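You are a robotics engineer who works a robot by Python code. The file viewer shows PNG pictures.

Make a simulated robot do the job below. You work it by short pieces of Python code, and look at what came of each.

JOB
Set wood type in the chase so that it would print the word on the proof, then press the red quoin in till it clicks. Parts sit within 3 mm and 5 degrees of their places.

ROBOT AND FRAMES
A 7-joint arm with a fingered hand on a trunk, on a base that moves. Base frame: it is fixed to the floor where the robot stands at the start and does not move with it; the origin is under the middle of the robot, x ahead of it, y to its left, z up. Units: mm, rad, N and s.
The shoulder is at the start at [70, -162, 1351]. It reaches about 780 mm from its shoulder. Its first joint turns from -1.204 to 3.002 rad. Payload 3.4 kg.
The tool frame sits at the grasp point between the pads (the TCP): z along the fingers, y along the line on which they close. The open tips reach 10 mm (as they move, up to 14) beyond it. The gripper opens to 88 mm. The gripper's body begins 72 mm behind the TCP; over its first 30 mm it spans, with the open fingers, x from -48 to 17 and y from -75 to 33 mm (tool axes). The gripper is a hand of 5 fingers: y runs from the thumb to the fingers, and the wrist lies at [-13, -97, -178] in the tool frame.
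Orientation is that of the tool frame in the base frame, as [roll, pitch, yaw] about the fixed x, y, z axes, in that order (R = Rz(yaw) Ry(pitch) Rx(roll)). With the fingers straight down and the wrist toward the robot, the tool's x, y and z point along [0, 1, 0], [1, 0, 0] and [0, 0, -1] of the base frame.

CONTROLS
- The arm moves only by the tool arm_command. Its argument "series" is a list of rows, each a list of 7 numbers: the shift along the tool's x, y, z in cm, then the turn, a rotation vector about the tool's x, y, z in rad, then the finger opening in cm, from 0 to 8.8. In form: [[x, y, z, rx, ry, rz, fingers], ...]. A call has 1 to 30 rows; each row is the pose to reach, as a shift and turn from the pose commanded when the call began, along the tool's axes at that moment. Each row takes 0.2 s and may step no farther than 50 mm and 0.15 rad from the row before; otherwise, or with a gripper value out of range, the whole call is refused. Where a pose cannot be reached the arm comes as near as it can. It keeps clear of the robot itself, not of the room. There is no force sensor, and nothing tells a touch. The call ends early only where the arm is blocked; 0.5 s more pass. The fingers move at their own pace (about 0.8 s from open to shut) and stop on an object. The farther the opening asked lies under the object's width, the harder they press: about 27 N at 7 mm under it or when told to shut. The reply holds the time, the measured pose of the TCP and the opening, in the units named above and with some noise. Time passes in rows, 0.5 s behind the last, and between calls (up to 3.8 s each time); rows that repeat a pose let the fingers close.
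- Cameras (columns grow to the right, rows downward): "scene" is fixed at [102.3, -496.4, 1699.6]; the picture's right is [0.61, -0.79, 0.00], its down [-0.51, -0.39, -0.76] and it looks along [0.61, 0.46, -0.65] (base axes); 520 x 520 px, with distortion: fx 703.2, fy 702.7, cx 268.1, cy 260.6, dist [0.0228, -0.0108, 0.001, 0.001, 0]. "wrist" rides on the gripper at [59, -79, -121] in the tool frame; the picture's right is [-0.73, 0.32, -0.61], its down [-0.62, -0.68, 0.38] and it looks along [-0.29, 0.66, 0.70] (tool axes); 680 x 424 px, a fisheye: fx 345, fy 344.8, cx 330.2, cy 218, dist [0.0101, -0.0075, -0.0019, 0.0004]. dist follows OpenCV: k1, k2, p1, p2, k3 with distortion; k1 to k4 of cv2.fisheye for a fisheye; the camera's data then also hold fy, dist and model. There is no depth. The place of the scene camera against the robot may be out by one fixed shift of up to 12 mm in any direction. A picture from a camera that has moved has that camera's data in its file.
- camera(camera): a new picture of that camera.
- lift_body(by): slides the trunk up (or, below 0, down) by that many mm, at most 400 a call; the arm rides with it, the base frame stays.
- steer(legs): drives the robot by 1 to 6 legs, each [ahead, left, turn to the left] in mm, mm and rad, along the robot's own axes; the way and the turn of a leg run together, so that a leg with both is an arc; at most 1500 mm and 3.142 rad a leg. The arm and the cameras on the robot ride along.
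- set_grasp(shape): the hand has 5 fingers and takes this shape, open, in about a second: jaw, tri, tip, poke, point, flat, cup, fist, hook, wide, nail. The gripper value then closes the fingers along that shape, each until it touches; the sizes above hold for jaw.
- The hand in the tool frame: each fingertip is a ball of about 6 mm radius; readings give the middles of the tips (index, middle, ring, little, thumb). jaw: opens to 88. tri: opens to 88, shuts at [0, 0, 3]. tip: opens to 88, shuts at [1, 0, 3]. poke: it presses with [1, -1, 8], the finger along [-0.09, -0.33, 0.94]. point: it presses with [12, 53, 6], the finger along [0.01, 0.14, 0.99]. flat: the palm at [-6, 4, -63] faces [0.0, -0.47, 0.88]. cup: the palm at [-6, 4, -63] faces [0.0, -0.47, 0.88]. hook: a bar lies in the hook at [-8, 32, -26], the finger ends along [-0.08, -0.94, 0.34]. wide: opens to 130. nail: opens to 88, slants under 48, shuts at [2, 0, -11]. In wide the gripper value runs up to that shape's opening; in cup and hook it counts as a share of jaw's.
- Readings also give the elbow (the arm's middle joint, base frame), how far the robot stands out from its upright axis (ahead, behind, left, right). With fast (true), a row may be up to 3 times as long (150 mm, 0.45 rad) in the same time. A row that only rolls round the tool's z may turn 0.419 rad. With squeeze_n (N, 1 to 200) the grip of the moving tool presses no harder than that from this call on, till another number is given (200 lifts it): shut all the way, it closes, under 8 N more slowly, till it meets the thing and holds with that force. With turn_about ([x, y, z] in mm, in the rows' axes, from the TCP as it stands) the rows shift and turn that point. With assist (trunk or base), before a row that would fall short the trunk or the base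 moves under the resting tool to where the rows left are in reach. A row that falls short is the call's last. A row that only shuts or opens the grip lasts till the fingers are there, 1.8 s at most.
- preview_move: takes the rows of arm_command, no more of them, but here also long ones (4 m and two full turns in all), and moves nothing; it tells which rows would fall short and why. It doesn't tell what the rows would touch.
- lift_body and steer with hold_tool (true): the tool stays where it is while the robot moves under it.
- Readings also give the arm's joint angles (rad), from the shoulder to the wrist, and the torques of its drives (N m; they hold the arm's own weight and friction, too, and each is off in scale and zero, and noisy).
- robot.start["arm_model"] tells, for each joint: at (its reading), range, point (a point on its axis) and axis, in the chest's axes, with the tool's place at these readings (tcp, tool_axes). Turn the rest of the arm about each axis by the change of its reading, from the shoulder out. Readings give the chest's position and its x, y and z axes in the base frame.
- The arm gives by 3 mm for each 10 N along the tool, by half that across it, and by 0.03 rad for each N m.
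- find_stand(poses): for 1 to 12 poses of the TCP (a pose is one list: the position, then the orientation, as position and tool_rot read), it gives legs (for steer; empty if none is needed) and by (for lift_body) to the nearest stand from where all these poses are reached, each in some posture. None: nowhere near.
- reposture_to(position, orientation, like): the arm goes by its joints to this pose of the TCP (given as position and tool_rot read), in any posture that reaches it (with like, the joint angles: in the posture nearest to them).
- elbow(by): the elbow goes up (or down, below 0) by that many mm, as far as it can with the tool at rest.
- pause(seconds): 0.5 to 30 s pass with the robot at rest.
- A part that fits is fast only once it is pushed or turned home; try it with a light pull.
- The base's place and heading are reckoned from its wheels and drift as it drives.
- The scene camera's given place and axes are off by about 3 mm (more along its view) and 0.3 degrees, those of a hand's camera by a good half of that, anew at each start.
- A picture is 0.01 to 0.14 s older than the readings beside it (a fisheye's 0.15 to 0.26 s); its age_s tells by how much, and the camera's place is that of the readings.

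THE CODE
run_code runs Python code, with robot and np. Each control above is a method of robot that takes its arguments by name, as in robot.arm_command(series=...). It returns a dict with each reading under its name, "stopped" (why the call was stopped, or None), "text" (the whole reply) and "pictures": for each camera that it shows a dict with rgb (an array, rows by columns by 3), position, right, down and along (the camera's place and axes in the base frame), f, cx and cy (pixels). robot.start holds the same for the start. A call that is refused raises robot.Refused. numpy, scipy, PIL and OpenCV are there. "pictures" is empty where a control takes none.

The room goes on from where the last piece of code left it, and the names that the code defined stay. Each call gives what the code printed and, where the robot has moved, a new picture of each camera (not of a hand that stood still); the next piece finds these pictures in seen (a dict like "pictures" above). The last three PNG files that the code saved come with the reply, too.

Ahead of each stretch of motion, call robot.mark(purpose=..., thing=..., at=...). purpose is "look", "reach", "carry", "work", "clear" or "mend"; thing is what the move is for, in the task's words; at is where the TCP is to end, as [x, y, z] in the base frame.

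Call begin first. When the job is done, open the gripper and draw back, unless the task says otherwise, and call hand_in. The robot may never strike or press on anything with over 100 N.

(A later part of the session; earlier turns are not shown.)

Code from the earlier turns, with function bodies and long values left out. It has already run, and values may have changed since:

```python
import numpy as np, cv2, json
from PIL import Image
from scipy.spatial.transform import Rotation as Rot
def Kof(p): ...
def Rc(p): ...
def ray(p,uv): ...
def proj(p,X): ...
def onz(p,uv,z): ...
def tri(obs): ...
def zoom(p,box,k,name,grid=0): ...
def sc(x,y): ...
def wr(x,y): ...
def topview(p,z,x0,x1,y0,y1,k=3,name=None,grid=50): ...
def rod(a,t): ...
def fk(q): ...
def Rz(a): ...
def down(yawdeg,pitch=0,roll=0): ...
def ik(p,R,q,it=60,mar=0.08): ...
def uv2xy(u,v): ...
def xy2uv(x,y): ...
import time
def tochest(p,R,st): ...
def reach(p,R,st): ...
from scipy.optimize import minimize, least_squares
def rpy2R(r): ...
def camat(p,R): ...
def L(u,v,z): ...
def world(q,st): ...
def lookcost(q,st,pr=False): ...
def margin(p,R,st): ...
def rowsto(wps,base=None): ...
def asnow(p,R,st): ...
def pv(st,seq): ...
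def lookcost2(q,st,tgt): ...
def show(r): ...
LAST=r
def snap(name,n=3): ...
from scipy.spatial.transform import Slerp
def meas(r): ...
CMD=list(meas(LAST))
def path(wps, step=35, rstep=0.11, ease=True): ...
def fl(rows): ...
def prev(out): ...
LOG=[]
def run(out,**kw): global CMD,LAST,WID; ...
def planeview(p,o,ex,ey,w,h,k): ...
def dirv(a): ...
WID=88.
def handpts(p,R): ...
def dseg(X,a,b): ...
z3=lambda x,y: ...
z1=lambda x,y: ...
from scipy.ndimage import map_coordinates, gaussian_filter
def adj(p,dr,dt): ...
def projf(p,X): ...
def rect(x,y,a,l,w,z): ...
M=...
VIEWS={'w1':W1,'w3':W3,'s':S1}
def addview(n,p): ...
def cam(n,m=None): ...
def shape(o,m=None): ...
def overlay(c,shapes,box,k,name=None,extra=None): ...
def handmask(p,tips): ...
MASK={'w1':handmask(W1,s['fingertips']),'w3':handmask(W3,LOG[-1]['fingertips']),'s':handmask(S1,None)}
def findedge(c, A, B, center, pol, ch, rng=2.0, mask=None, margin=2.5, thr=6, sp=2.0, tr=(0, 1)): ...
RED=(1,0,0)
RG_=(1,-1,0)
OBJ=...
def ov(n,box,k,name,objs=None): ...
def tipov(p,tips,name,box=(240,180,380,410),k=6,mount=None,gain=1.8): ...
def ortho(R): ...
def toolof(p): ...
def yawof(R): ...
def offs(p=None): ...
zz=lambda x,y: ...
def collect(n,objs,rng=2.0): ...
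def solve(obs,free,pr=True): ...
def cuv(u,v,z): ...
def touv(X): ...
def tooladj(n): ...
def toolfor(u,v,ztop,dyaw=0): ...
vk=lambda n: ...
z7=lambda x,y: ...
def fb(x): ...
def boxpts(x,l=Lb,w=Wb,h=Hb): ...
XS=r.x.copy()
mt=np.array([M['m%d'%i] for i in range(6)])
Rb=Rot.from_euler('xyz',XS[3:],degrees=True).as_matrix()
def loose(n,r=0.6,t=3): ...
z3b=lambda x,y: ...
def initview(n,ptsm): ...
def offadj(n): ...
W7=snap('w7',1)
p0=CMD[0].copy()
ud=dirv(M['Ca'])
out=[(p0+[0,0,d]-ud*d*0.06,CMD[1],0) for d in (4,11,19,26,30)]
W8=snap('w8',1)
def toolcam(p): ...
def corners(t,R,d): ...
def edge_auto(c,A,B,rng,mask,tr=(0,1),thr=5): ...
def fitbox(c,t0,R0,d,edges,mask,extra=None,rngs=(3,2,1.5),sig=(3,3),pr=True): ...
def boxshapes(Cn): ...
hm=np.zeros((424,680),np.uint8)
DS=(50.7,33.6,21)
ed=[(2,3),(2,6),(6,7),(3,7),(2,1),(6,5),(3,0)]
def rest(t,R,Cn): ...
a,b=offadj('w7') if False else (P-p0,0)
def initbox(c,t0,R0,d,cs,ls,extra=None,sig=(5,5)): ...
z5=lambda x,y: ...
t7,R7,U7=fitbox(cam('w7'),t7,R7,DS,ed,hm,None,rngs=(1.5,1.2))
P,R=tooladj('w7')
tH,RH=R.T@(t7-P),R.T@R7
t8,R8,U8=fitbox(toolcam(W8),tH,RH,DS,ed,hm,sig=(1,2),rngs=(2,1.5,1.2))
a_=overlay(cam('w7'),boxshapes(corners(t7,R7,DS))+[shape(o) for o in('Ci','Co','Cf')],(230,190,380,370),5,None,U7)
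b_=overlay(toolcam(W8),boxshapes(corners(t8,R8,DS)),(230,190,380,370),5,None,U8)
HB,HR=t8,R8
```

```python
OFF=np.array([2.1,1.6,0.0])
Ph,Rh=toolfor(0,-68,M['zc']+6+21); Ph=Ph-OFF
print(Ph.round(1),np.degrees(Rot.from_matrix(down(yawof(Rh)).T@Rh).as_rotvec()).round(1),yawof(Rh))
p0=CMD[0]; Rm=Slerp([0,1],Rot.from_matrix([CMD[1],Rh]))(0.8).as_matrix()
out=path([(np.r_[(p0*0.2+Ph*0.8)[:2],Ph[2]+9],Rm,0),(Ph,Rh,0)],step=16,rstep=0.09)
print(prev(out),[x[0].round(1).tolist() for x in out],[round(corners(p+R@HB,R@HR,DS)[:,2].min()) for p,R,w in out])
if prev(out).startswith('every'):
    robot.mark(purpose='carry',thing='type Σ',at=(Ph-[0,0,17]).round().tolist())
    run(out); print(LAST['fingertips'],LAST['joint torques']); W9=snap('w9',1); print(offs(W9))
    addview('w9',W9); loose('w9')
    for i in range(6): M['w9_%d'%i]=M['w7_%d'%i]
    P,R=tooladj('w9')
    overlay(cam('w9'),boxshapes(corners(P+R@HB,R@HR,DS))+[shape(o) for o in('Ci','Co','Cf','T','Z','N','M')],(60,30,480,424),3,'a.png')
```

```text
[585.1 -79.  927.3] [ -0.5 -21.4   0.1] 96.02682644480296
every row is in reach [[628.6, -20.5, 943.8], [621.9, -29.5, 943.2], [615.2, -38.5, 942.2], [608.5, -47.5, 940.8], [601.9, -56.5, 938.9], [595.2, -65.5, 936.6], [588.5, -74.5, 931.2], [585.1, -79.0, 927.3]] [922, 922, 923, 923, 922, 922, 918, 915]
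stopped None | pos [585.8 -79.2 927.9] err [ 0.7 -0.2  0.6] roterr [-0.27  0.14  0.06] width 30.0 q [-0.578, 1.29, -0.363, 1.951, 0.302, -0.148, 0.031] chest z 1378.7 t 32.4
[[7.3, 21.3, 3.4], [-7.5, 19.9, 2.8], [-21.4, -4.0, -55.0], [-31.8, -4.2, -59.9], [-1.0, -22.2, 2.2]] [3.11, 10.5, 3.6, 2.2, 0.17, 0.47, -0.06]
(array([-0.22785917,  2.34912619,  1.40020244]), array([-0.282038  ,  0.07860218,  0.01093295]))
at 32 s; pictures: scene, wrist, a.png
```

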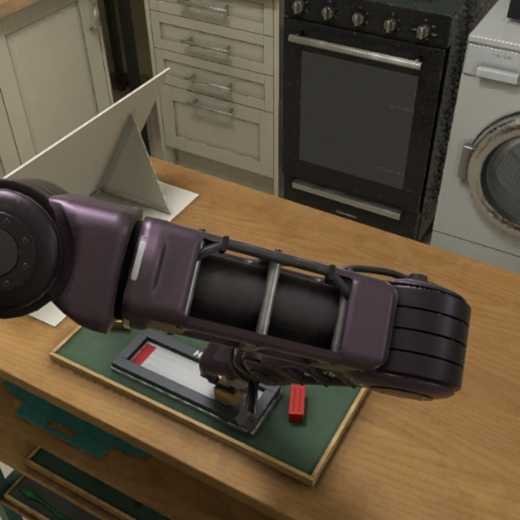

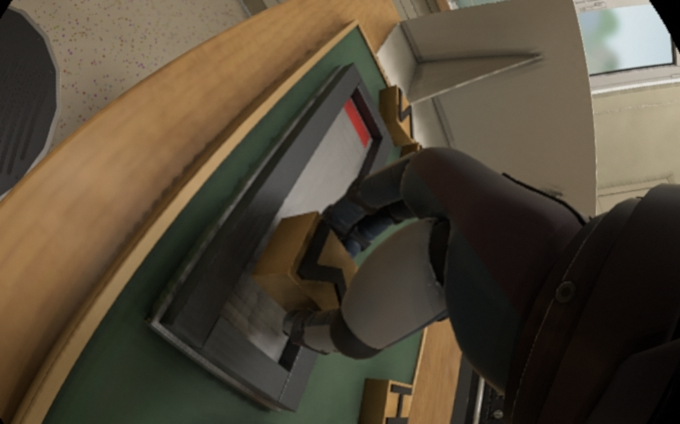

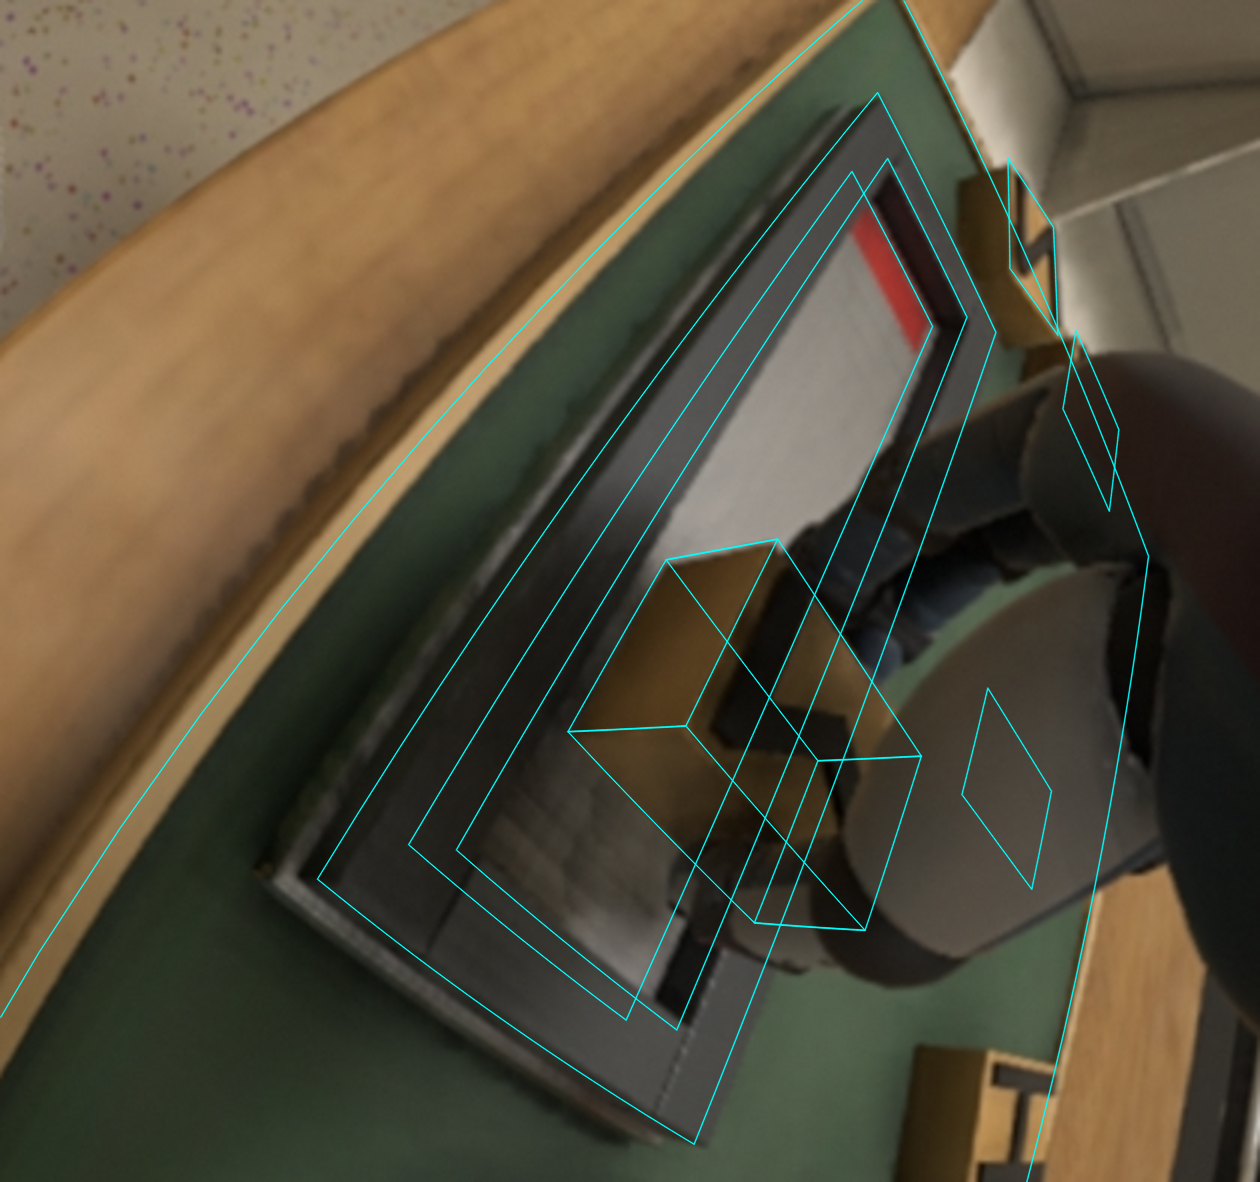

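```python
def snapn(name,n=6):
    p=snap(name,n); addview(name,p); loose(name); return p
W9=snapn('w9')
MASK['w9']=hm.copy(); cv2.fillPoly(MASK['w9'],[np.array([(244,275),(278,208),(322,205),(360,270),(290,320)])],1)
z9=lambda x,y:(60+x/3-.5,30+y/3-.5)
initview('w9',[(shape('Co')[3],z9(874,102)),(shape('Ci')[0],z9(962,322)),(shape('Ci')[2],z9(467,850)),(shape('Ci')[1],z9(692,1030)),(shape('Co')[1],z9(706,1147)),(shape('Co')[2],z9(328,880))])
OBJ['w9']=['N','Nb','K','Kb','Ci','Co','Cf','T:23']
for it,rg in enumerate((3,2,1.5)):
    obs=collect('w9',OBJ['w9'],rg); solve(obs,vk('w9'),it==2)
def bright(c,g=0.6):
    c=dict(c); c['rgb']=(255*(c['rgb']/255.)**g).astype(np.uint8); return c
t9,R9,U9=fitbox(bright(toolcam(W9)),HB,HR,DS,ed,hm,sig=(0.5,1),rngs=(2,1.5,1.2))
P,R=tooladj('w9'); Cn=corners(P+R@t9,R@R9,DS); print(touv(Cn).round(1)); print(offadj('w9'))
overlay(bright(cam('w9')),boxshapes(Cn)+[shape(o) for o in('Ci','Co','Cf','T','K','N')],(120,30,440,424),3,'a.png',np.vstack([o[4] for o in obs]+[U9]));
```

```text
[ 0.61  0.22  0.72 -0.59  4.05 -0.69] [-0.2 -0.7  0.8  0.1  0.1  0.3 -1.5  0.4 -0.1 -0.3  0.5 -0.1  1.   0.4
  1.2 -0.2  1.4 -0.2]
cost 51.6 w9_0 0.04±0.09; w9_1 -0.06±0.11; w9_2 0.38±0.10; w9_3 -0.69±0.43; w9_4 1.35±0.34; w9_5 -1.96±0.29
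box cost 10.5 dx [-0.3  -0.18 -0.4   0.55 -1.63 -0.41] sd [0.09 0.2  0.28 0.26 0.25 0.19] [(2, 3, 34), (2, 6, 11), (6, 7, 30), (3, 7, 18), (2, 1, 7), (6, 5, 13), (3, 0, 22)]
[[ 22.7 -52.8 938.7]
 [ 22.7 -86.4 939.2]
 [-28.  -86.4 938.1]
 [-28.  -52.8 937.6]
 [ 23.1 -53.1 917.7]
 [ 23.1 -86.7 918.2]
 [-27.6 -86.7 917.1]
 [-27.6 -53.1 916.6]]
(array([-0.58458035, -0.14768366,  1.42215595]), array([-0.00244164,  0.00693543, -0.00269812]))
at 32 s; pictures: a.png
```

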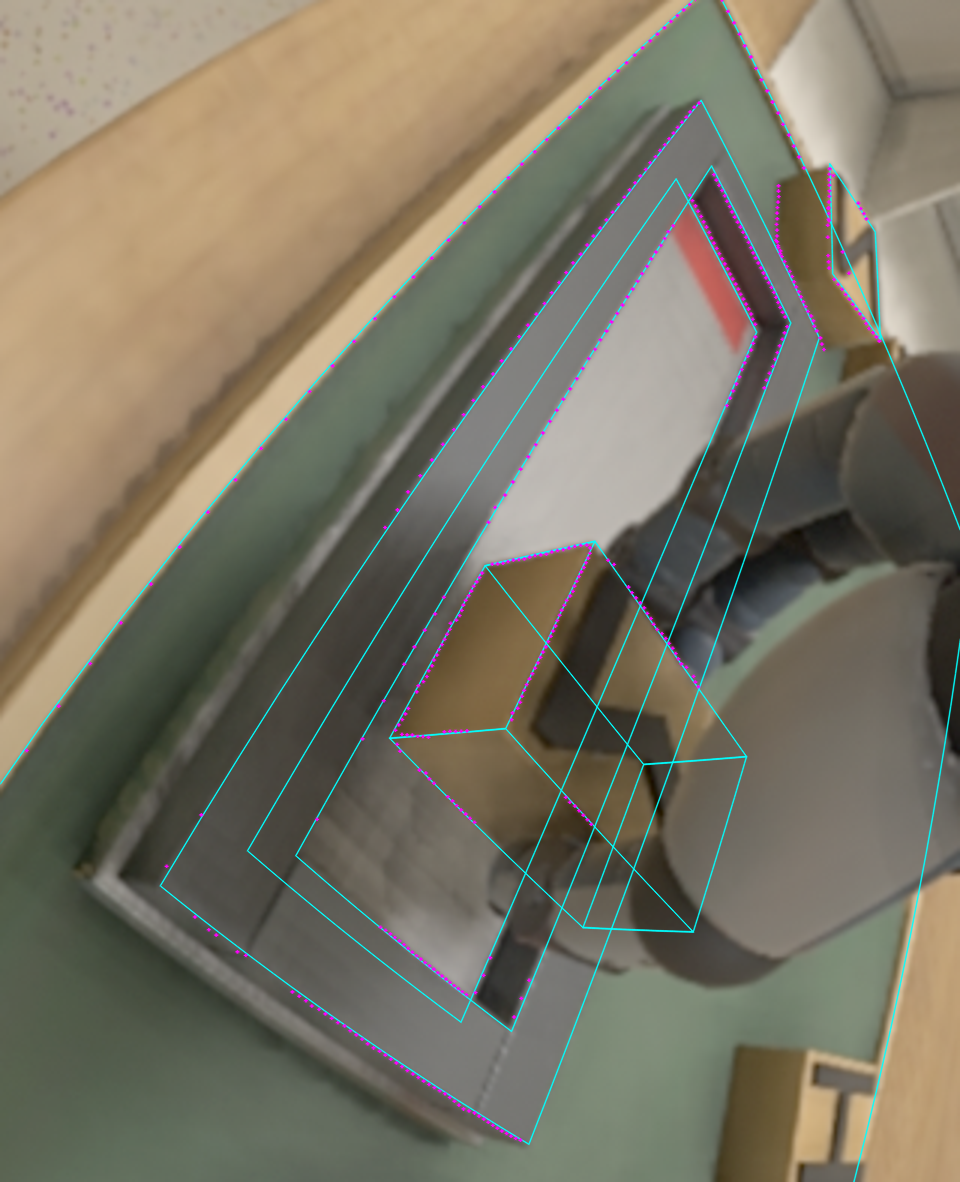

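```python
vd=dirv(M['Ca']+90)
def nudge(du,dv,dz,dyaw=0,about=None):
    p=CMD[0]+ud*du+vd*dv+[0,0,dz]; return p,Rz(np.radians(dyaw))@CMD[1]
p,R=nudge(2.3,0,-5.5)
run([((p+CMD[0])/2+ud*1.0,R,0),(p,R,0)]); W10=snapn('w10'); MASK['w10']=MASK['w9']; OBJ['w10']=['N','Nb','H3','H3b','Ci','Co','Cf','T:23']
for i in range(6): M['w10_%d'%i]=M['w9_%d'%i]
for it,rg in enumerate((4,2,1.5)):
    obs=collect('w10',OBJ['w10'],rg); solve(obs,vk('w10'),it==2)
t9,R9,U9=fitbox(bright(toolcam(W10)),HB,HR,DS,ed,hm,sig=(0.5,1),rngs=(2,1.5,1.2))
P,R=tooladj('w10'); Cn=corners(P+R@t9,R@R9,DS); print(touv(Cn).round(1)); print(offadj('w10'))
overlay(bright(cam('w10')),boxshapes(Cn)+[shape(o) for o in('Ci','Co','Cf','T','H3','N')],(120,30,440,424),3,'a.png',np.vstack([o[4] for o in obs]+[U9]));
zoom(bright(W10),(190,170,370,390),5,'b.png')
```

```text
stopped None | pos [586.6 -77.2 922.4] err [-0.8  1.5  0.6] roterr [-0.22  0.14  0.03] width 30.0 q [-0.527, 1.281, -0.414, 1.925, 0.312, -0.138, 0.017] chest z 1378.7 t 33.2
cost 50.1 w10_0 -0.14±0.05; w10_1 0.04±0.08; w10_2 0.02±0.04; w10_3 -0.78±0.36; w10_4 -0.27±0.21; w10_5 -0.32±0.23
box cost 12.0 dx [-0.38  0.11 -0.07  0.17 -1.5  -0.74] sd [0.09 0.22 0.29 0.28 0.25 0.2 ] [(2, 3, 34), (2, 6, 16), (6, 7, 24), (3, 7, 18), (2, 1, 9), (6, 5, 10), (3, 0, 24)]
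[[ 25.8 -50.7 933.3]
 [ 26.1 -84.3 933.7]
 [-24.6 -84.7 932.4]
 [-24.9 -51.1 932. ]
 [ 26.3 -50.9 912.3]
 [ 26.6 -84.5 912.7]
 [-24.1 -85.  911.4]
 [-24.4 -51.4 911.1]]
(array([0.05457554, 1.50879892, 1.69862662]), array([-0.0033326 ,  0.00032386, -0.00155283]))
at 33 s; pictures: scene, wrist, a.png, b.png
```

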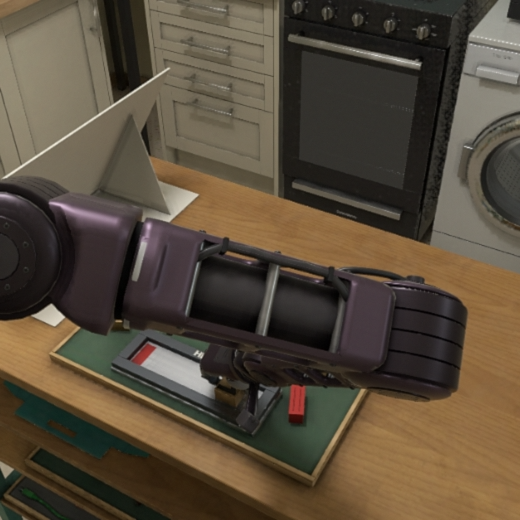

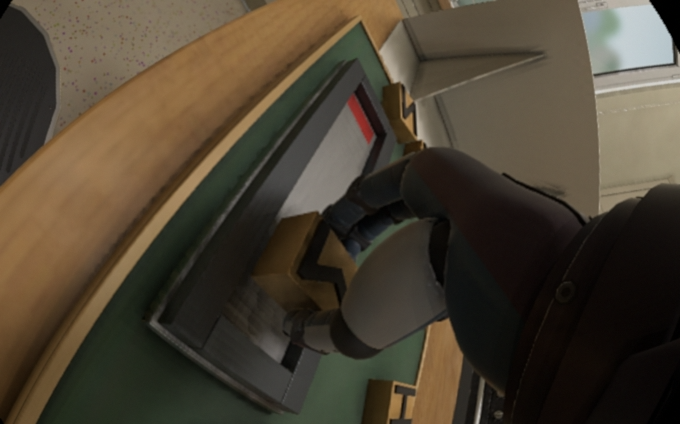

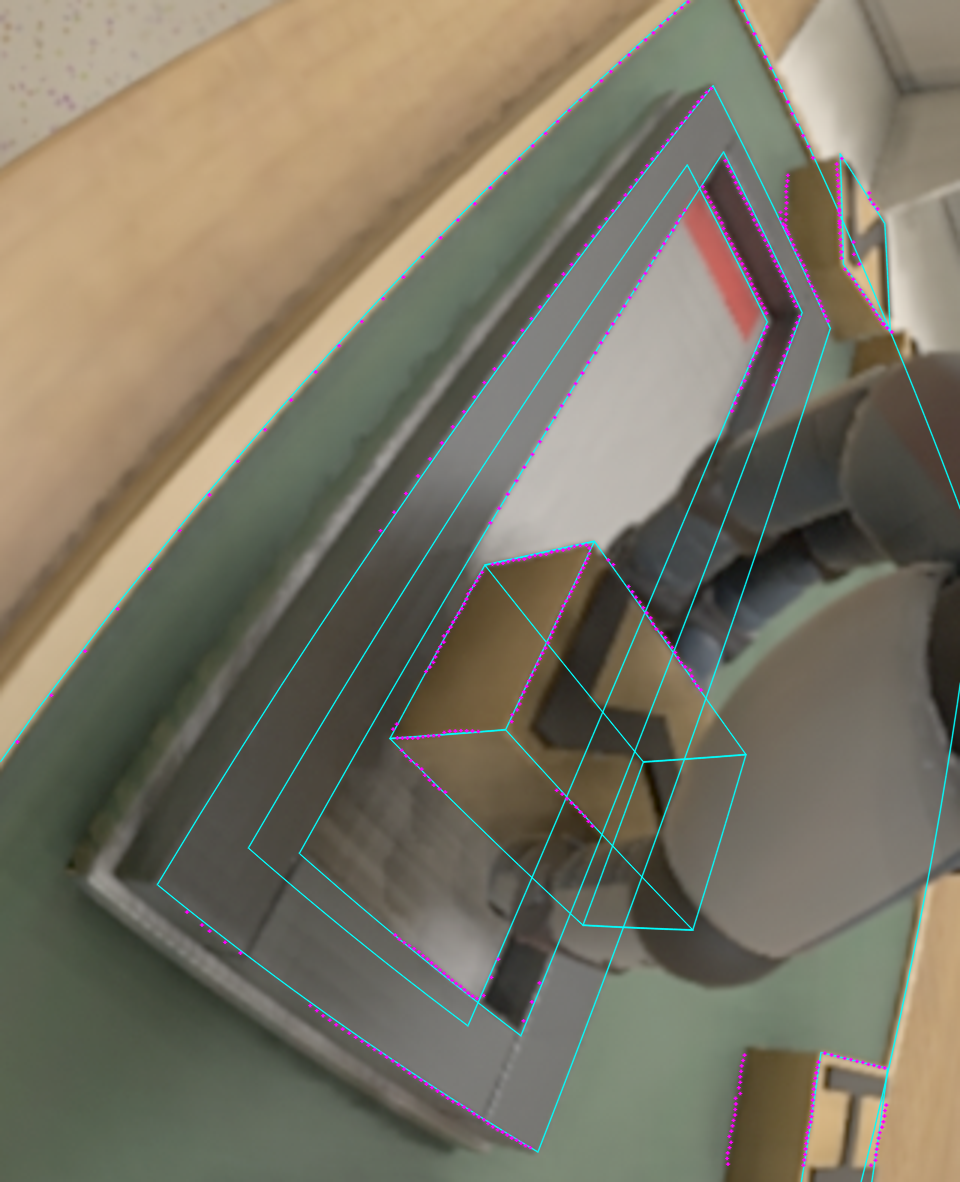

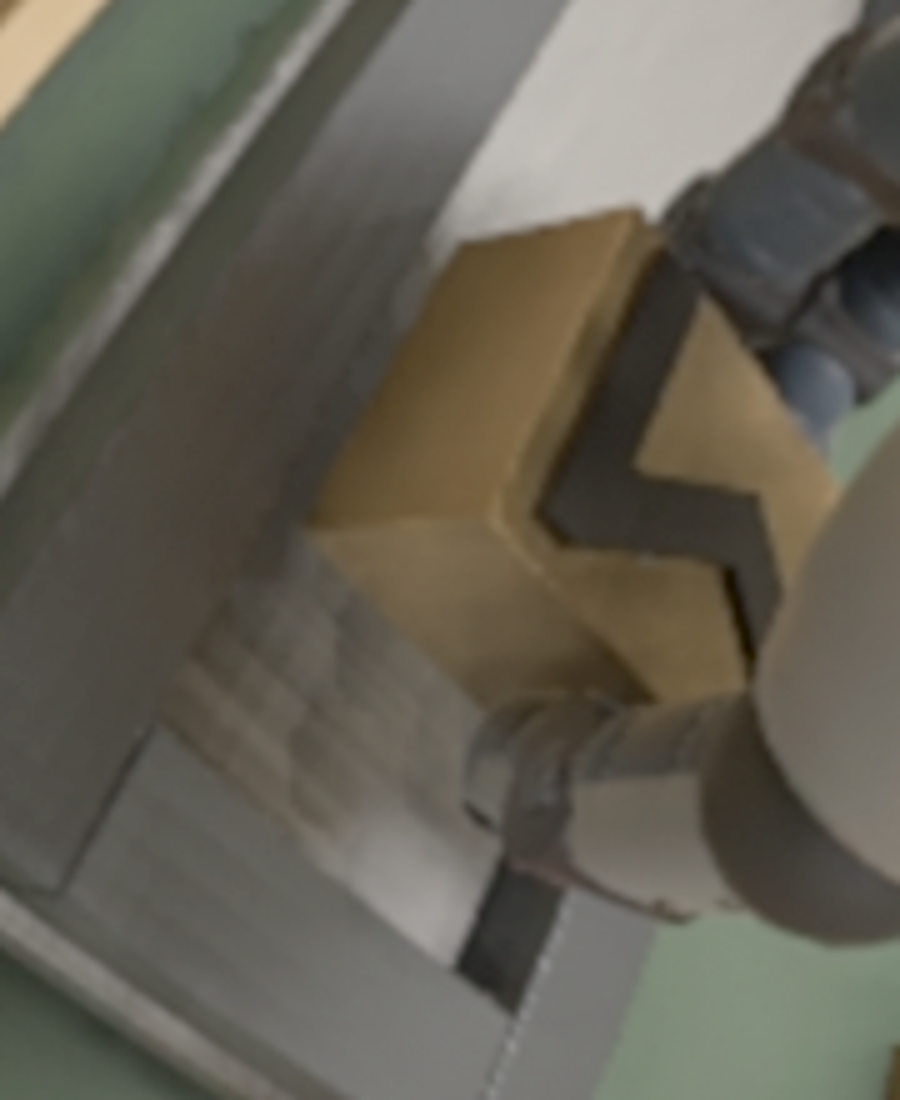

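```python
out=[(*nudge(-0.7,0,d),0) for d in (-2,-6,-10,-13)]
print(LAST['joint torques'])
run(out); print(LAST['joint torques']); W11=snapn('w11'); MASK['w11']=MASK['w9']; OBJ['w11']=['N','H3','H3b','Ci','Co','Cf','T:23']
for i in range(6): M['w11_%d'%i]=M['w10_%d'%i]
for it,rg in enumerate((4,2,1.5)):
    obs=collect('w11',OBJ['w11'],rg); solve(obs,vk('w11'),it==2)
t9,R9,U9=fitbox(bright(toolcam(W11)),HB,HR,DS,[e for e in ed if e!=(6,7)],hm,sig=(0.5,1),rngs=(2,1.5,1.2))
P,R=tooladj('w11'); Cn=corners(P+R@t9,R@R9,DS); print(touv(Cn).round(1)); print(offadj('w11'))
a_=overlay(bright(cam('w11')),boxshapes(Cn)+[shape(o) for o in('Ci','Co','Cf')],(190,170,370,390),4,None);b_=overlay(bright(cam('w11')),[],(190,170,370,390),4,None)
Image.fromarray(np.hstack([a_,b_])).save('a.png')
```

```text
[3.02, 10.77, 3.7, 1.82, 0.08, 0.7, -0.03]
stopped None | pos [585.1 -77.4 912.4] err [-1.6  1.4  3.6] roterr [0.11 0.12 0.15] width 29.8 q [-0.476, 1.253, -0.469, 1.887, 0.312, -0.12, -0.002] chest z 1378.8 t 34.3
[1.43, 9.81, 1.62, 0.49, 0.14, -0.36, -0.12]
cost 55.2 w11_0 -0.25±0.05; w11_1 -0.02±0.08; w11_2 -0.05±0.04; w11_3 0.20±0.35; w11_4 0.89±0.21; w11_5 0.16±0.26
box cost 11.2 dx [-0.42 -0.28 -0.28 -0.18 -1.14 -0.41] sd [0.1  0.2  0.28 0.27 0.33 0.22] [(2, 3, 18), (2, 6, 13), (3, 7, 13), (2, 1, 14), (6, 5, 11), (3, 0, 20)]
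[[ 24.6 -51.5 922.9]
 [ 24.8 -85.1 923. ]
 [-25.9 -85.4 922. ]
 [-26.1 -51.8 921.9]
 [ 25.  -51.5 901.9]
 [ 25.2 -85.1 902. ]
 [-25.5 -85.4 901. ]
 [-25.7 -51.8 900.9]]
(array([-0.44106817,  1.115049  ,  4.06829449]), array([-0.00198656, -0.00025579, -0.00164707]))
at 34 s; pictures: scene, wrist, a.png
```

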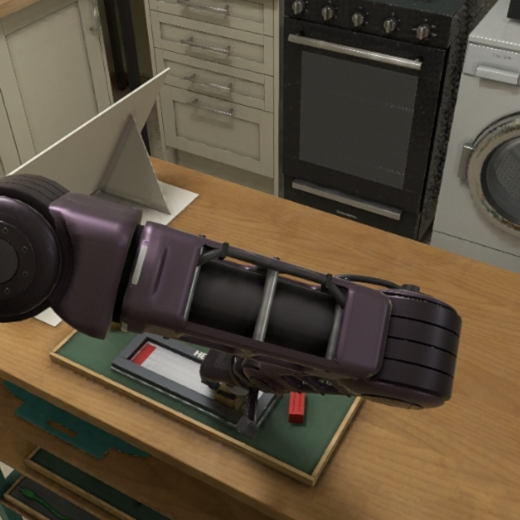

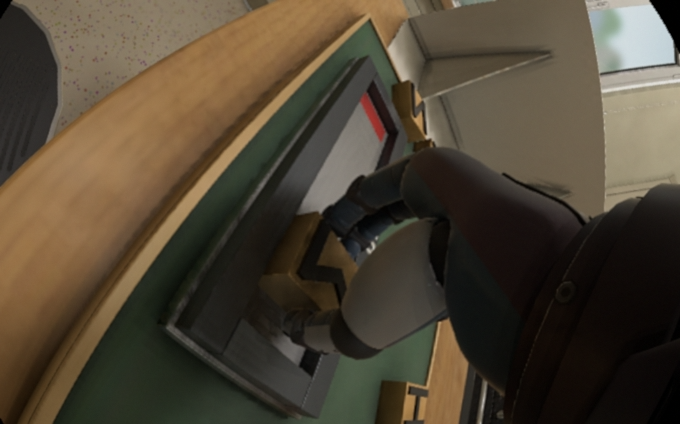

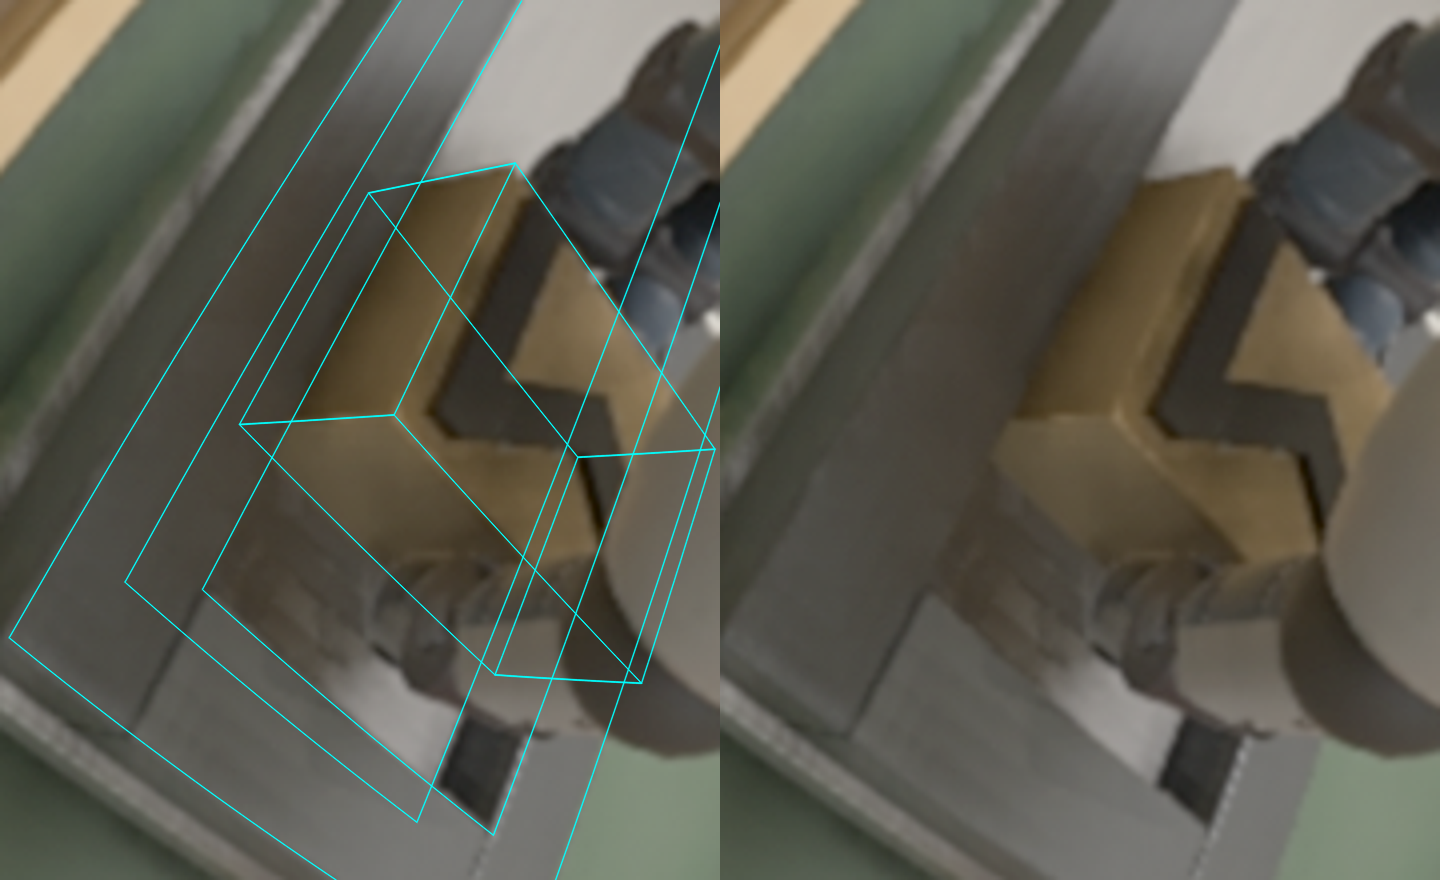

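```python
robot.mark(purpose='clear',thing='type Σ',at=(CMD[0]+[0,0,40]).round().tolist())
p,R=nudge(0,0,1.5)
o1=[(p,R,39),(p,R,39),(p+[0,0,8],R,39),(p+[0,0,24],R,42)]
sv=(list(CMD),WID); CMD=[o1[-1][0],R]; WID=42
Rk=down(M['Ka']); Gk=np.array([M['Kx'],M['Ky'],M['zt']-10])-Rk@[0.5,1.7,3.3]
o2=path([(p+[15,-5,48],down(100,0,-17),50),(Gk+[-15,6,56],down(137),66),(Gk+[0,0,45],Rk,66)],step=28,rstep=0.12)
CMD,WID=sv
print(prev(o1+o2+[(Gk,Rk,66)]),len(o1+o2),Gk.round(1))
Rpl=down(M['Ca'])
print(prev([o1[-1],o2[3],o2[-1],(Gk,Rk,66),(Gk+[0,0,45],Rk,66),(cuv(60,-90,955),down(80),60),(cuv(0,-30,935),Rpl,60),(cuv(0,-30,915),Rpl,60),(cuv(0,-55,915),Rpl,60)]))
```

```text
every row is in reach 13 [ 706.8 -147.3  905. ]
every row is in reach
at 34 s; pictures: scene, wrist
```

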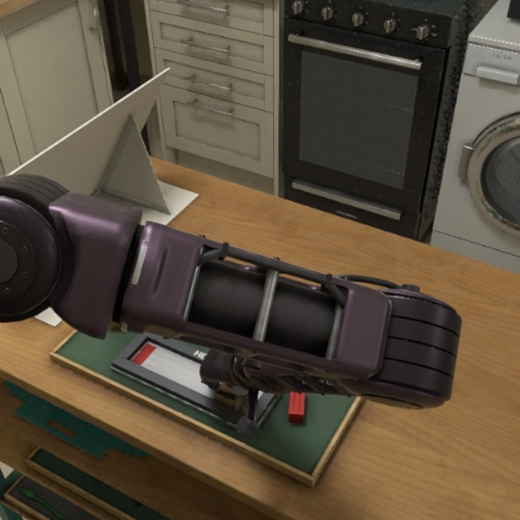

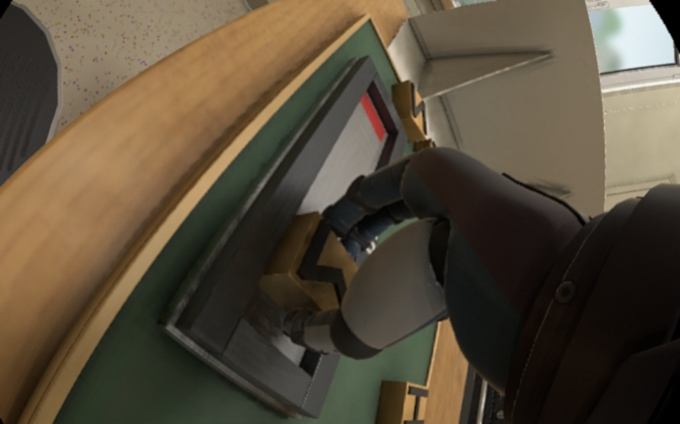

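```python
run(o1)
robot.mark(purpose='reach',thing='type K',at=Gk.round().tolist())
run(o2); print(LAST['fingertips'])
def fitview(n,objs,rngs=(5,3,2,1.5),mask=None,tips=None,pr=True):
    global obs
    MASK[n]=mask if mask is not None else handmask(VIEWS[n],tips or LAST['fingertips']); OBJ[n]=objs
    for it,rg in enumerate(rngs):
        obs=collect(n,objs,rg); solve(obs,vk(n),pr and it==len(rngs)-1)
    a,b=offadj(n); print('offset',a.round(2),np.degrees(b).round(2)); return a,b
W12=snapn('w12',4)
M.update(S2x=cuv(0,-68.4,0)[0],S2y=cuv(0,-68.4,0)[1])
a,b=fitview('w12',['K','Kb','Q','Qb','H3','H3b','Z','Zb','Co','T'])
overlay(cam('w12'),[shape(o) for o in ('K','Kb','Q','Qb','H3','Z','Co','Ci','T')],(0,0,440,424),3,'a.png',np.vstack([o[4] for o in obs]));
```

```text
stopped None | pos [586.3 -77.9 935.2] err [-0.4  0.9  0.9] roterr [-0.16  0.09  0.05] width 41.6 q [-0.602, 1.307, -0.333, 1.972, 0.304, -0.155, 0.045] chest z 1377.9 t 35.7
stopped None | pos [ 706.6 -145.2  949.8] err [-0.2  2.1 -0.2] roterr [ 0.05  0.07 -0.17] width 64.6 q [0.813, 1.107, -1.403, 0.796, 2.232, -1.41, -2.391] chest z 1382.6 t 39.6
[[7.1, 37.6, 3.4], [-7.0, 37.7, 2.5], [-20.6, -6.2, -46.9], [-31.4, -7.0, -51.3], [-1.0, -39.1, 2.8]]
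cost 46.0 w12_0 -0.01±0.06; w12_1 0.27±0.09; w12_2 -0.19±0.04; w12_3 0.09±0.35; w12_4 2.72±0.25; w12_5 -3.44±0.13
offset [2.9  2.01 0.39] [ 0.3  -0.12 -0.25]
at 40 s; pictures: scene, wrist, a.png
```

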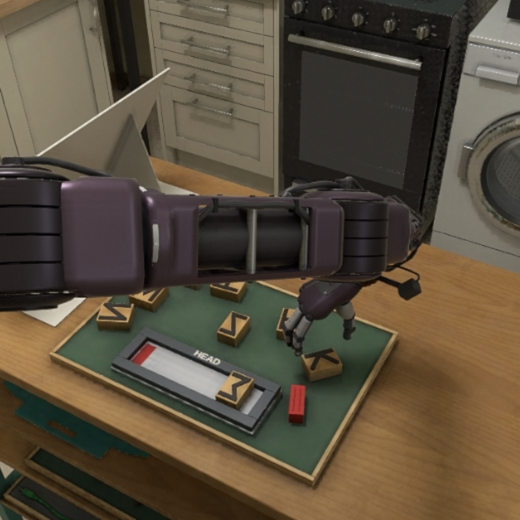

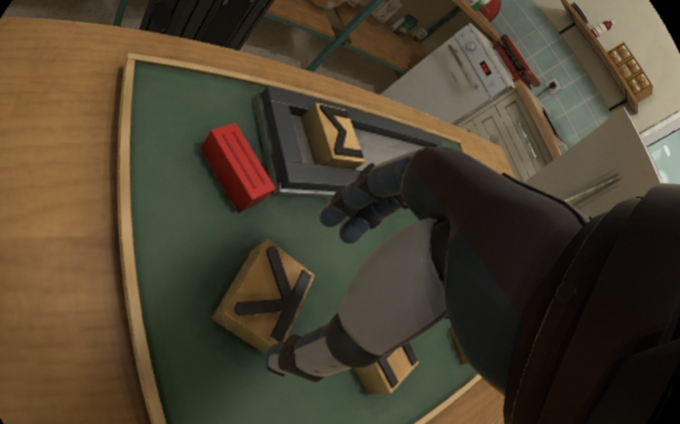

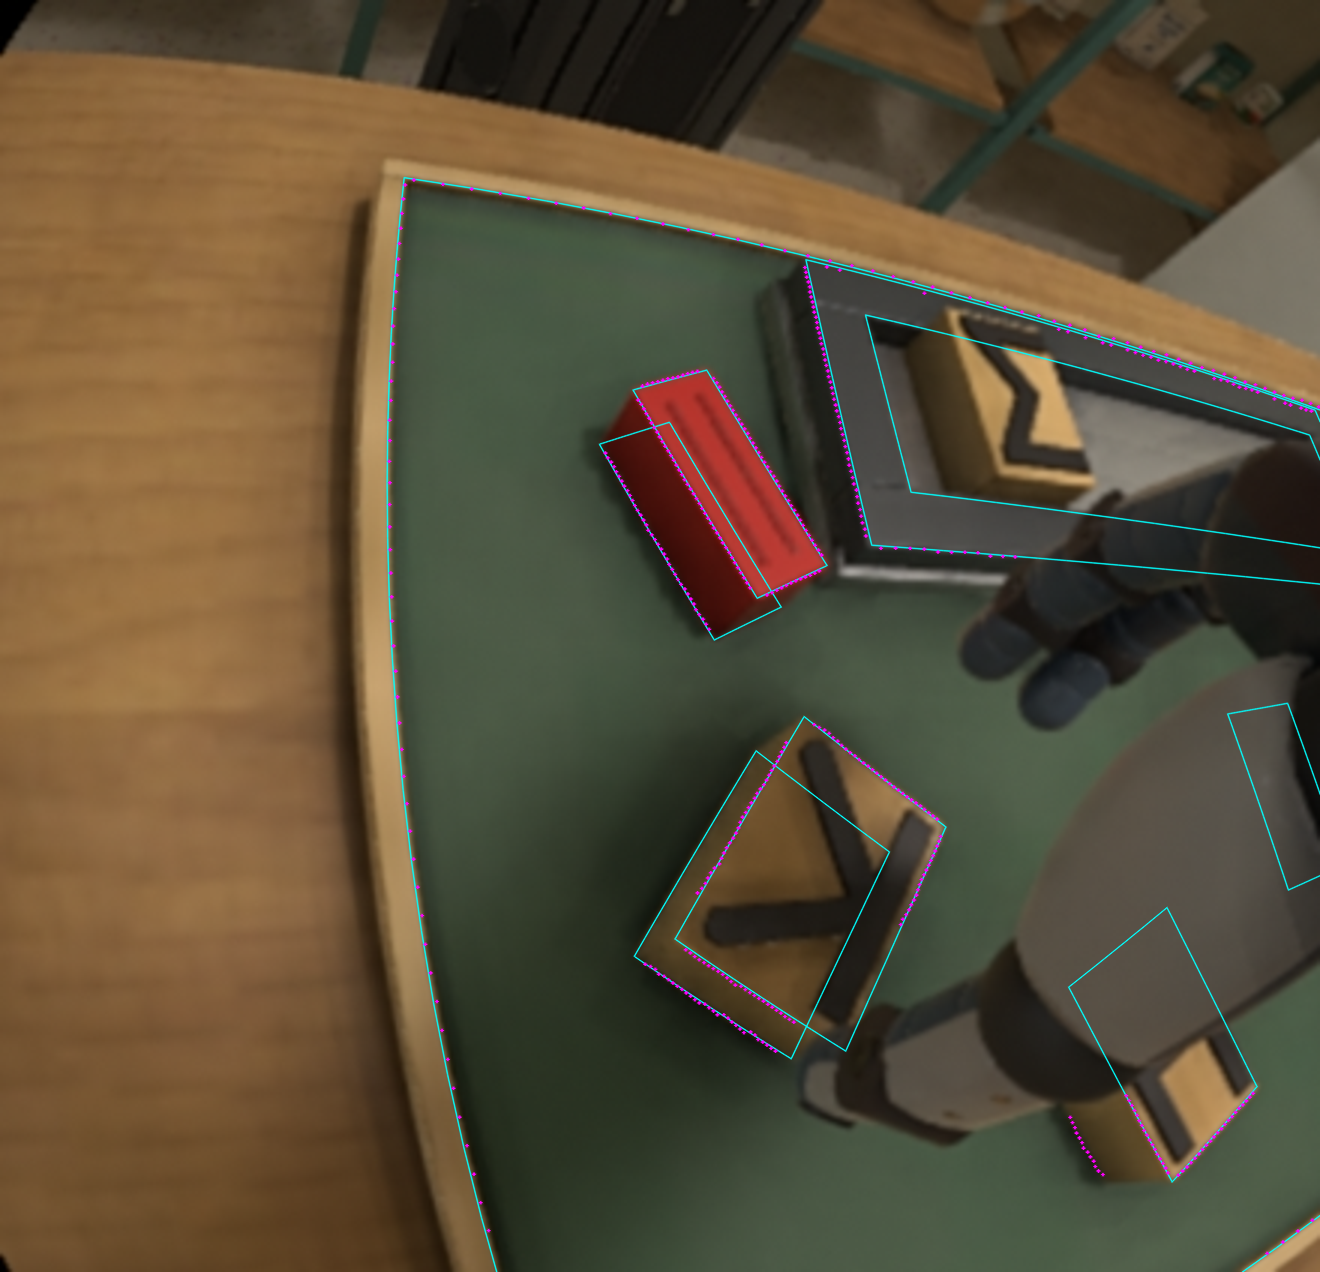

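```python
_shape0=shape
def shape(o,m=None):
    m=m or M
    if o[0]=='c':
        ca=m['Ca']; p=np.array([m['Cx'],m['Cy'],0])+m[o+'u']*dirv(ca)+m[o+'v']*dirv(ca+90)
        return rect(p[0],p[1],ca+m[o+'a'],m['L'],m[o[1:]+'w'],m['zs'])
    return _shape0(o,m)
M.pop('S2x');M.pop('S2y'); M.update(cSu=-0.4,cSv=-68.4,cSa=0.,zs=921.)
S3=robot.camera(camera='scene')['pictures']['scene']; S3['rgb']=np.mean([robot.camera(camera='scene')['pictures']['scene']['rgb'] for _ in range(4)],0).astype(np.uint8)
_cam0=cam
def cam(n,m=None):
    m=m or M
    if n[0]=='s' and n!='s': d=np.array([m['s_%d'%i] for i in range(6)]); return adj(VIEWS[n],d[:3],d[3:])
    return _cam0(n,m)
VIEWS['s3']=S3; MASK['s3']=MASK['s']; OBJ['s3']=['cS']
OBJ['w12']=['K','Kb','Q','Qb','H3','H3b','Co:01','T','cS']
for n in ('w1','w3','w4','w5','w6','w7','w9','w10','w11','w12'): loose(n,0.25,1.3)
use=['w1','w3','s','w4','w5','w6','w10','w12','s3']
free=[k for k in M if not(k[0]=='w' and k.split('_')[0] not in use)]
t=time.time()
for it,rg in enumerate((2.5,1.5)):
    obs=sum([collect(n,OBJ[n],rg if n in('w12','s3') else 1.5) for n in use],[]); solve(obs,free,it==1)
print(time.time()-t, offadj('w12'))
ov('w12',(180,70,400,370),4,'a.png'); ov('s3',(190,350,290,440),8,'b.png',['cS','Ci','Cf'])
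```

```text
cost 269.7 zt 913.17±1.63; zb 892.37±1.65; L 50.83±0.22; zc 910.84±1.63; zf 900.58±1.64; zq 913.05±1.63; zr 895.49±1.65; Sx 657.29±0.82; Sy 77.46±0.91; Sa 53.10±0.31; Sw 33.72±0.19; Kx 703.64±0.80; Ky -147.41±0.83; Ka 144.39±0.30; Kw 36.04±0.21; H3x 744.13±0.82; H3y -65.43±0.80; H3a 23.08±0.29; H3w 38.10±0.23; Nx 595.66±1.00; Ny 173.54±1.17; Na -58.54±0.23; Nw 41.31±0.21; H2x 755.03±0.93; H2y 70.31±0.95; H2a 104.33±0.40; H2w 38.97±0.36; Mx 664.62±0.98; My 167.37±1.15; Ma 11.10±0.24; Mw 46.56±0.24; Zx 684.30±0.76; Zy 3.52±0.79; Za 10.16±0.29; Zw 31.85±0.22; Cx 574.84±0.79; Cy -10.66±0.79; Ca 6.86±0.17; Wi 52.35±0.22; Li 210.20±0.81; t 15.14±0.08; Qx 621.91±0.79; Qy -159.27±0.84; Qa 30.62±0.31; Ql 50.52±0.25; Qw 19.59±0.17; Tx 659.46±0.77; Ty -0.13±0.80; Ta 6.87±0.17; Tl 289.43±1.14; Tw 440.27±1.71; m0 -0.14±0.12; m1 -0.11±0.10; m2 0.04±0.13; m3 -0.23±1.09; m4 0.26±0.91; m5 -2.06±1.26; w1_0 0.01±0.10; w1_1 -0.06±0.11; w1_2 -0.18±0.10; w1_3 -0.50±0.87; w1_4 0.22±0.71; w1_5 1.64±0.81; w3_0 0.02±0.11; w3_1 -0.10±0.11; w3_2 -0.12±0.10; w3_3 1.10±0.64; w3_4 -0.00±0.72; w3_5 -1.05±0.58; s_0 -0.27±0.08; s_1 0.62±0.15; s_2 1.20±0.12; s_3 2.12±2.59; s_4 1.28±1.93; s_5 -4.00±3.96; w4_0 0.14±0.10; w4_1 0.09±0.10; w4_2 0.08±0.09; w4_3 -2.00±0.64; w4_4 0.50±0.64; w4_5 0.10±0.68; Gx 658.91±0.83; Gy 79.98±0.94; Ga 53.25±0.30; Gw 33.60±0.20; bw 0.29±0.04; bs 0.22±0.03; bf -0.14±0.10; w5_0 -0.08±0.10; w5_1 -0.23±0.10; w5_2 -0.04±0.10; w5_3 0.22±0.76; w5_4 -0.24±0.87; w5_5 -0.63±0.71; w6_0 -0.21±0.10; w6_1 0.02±0.11; w6_2 0.54±0.10; w6_3 0.84±0.70; w6_4 0.65±0.67; w6_5 0.39±0.63; w10_0 -0.01±0.11; w10_1 0.03±0.11; w10_2 -0.04±0.09; w10_3 -0.63±0.79; w10_4 -0.85±0.75; w10_5 0.01±0.62; w12_0 -0.09±0.11; w12_1 0.07±0.12; w12_2 -0.18±0.10; w12_3 0.84±0.87; w12_4 -0.14±0.94; w12_5 -1.53±0.79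; cSu -0.26±0.16; cSv -69.49±0.34; cSa 1.60±0.45; zs 921.53±1.63
59.30550479888916 (array([-0.17571652,  3.05322371,  0.25872628]), array([ 0.00183068, -0.00335691, -0.00400956]))
Traceback (most recent call last):
  File "code46", line 25, in <module>
    ov('w12',(180,70,400,370),4,'a.png'); ov('s3',(190,350,290,440),8,'b.png',['cS','Ci','Cf'])
    ~~^^^^^^^^^^^^^^^^^^^^^^^^^^^^^^^^^^
  File "code22", line 76, in ov
    def ov(n,box,k,name,objs=None): overlay(cam(n),[shape(o) for o in (objs or OBJ[n])],box,k,name,np.vstack([o[4] for o in obs if o[0]==n]))
                                                    ~~~~~^^^
  File "code46", line 8, in shape
    return _shape0(o,m)
  File "code21", line 39, in shape
    return rect(m[o+'x'],m[o+'y'],m[o+'a'],m['L'],m[o+'w'],z)
                ~^^^^^^^
KeyError: 'Co:01x'
at 40 s; pictures: none, as the robot has not moved
```

```python
def ov(n,box,k,name,objs=None,g=1): return overlay(bright(cam(n),g),[shape(o.split(':')[0]) for o in (objs or OBJ[n])],box,k,name,np.vstack([o[4] for o in obs if o[0]==n]))
a,b=offadj('w12')
Rk=down(M['Ka']+0.2); Gk=np.array([M['Kx'],M['Ky'],M['zt']-10.2])-Rk@[0,-0.4,3.0]-a
out=path([(Gk+[0,0,22],Rk,66),(Gk,Rk,66)],step=20); out+=[(Gk,Rk,66),(Gk,Rk,0)]
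print(prev(out),[x[0].round(1).tolist() for x in out])
run(out,squeeze_n=7); print(LAST['fingertips'],LAST['joint torques']); W13=snapn('w13',4); T13=LAST['fingertips']
mt=np.array([M['m%d'%i] for i in range(6)])
tipov(W13,T13,'a.png',box=(220,170,420,390),k=5,mount=mt,gain=2);
```

```text
every row is in reach [[705.2, -148.7, 942.8], [703.5, -150.2, 928.1], [703.5, -150.2, 913.2], [703.5, -150.2, 905.7], [703.5, -150.2, 905.7], [703.5, -150.2, 905.7]]
stopped None | pos [ 703.9 -149.9  906.2] err [0.4 0.3 0.5] roterr [0.1  0.04 0.05] width 45.8 q [0.845, 0.932, -1.693, 0.471, 2.482, -1.415, -2.606] chest z 1379.6 t 42.2
[[7.2, 27.7, 4.4], [-6.2, 28.1, 3.4], [-20.5, -6.0, -49.2], [-29.5, -7.6, -54.0], [0.3, -31.7, 3.5]] [9.82, 9.48, 2.06, -1.68, 0.37, -0.71, 0.01]
at 42 s; pictures: scene, wrist, a.png
```

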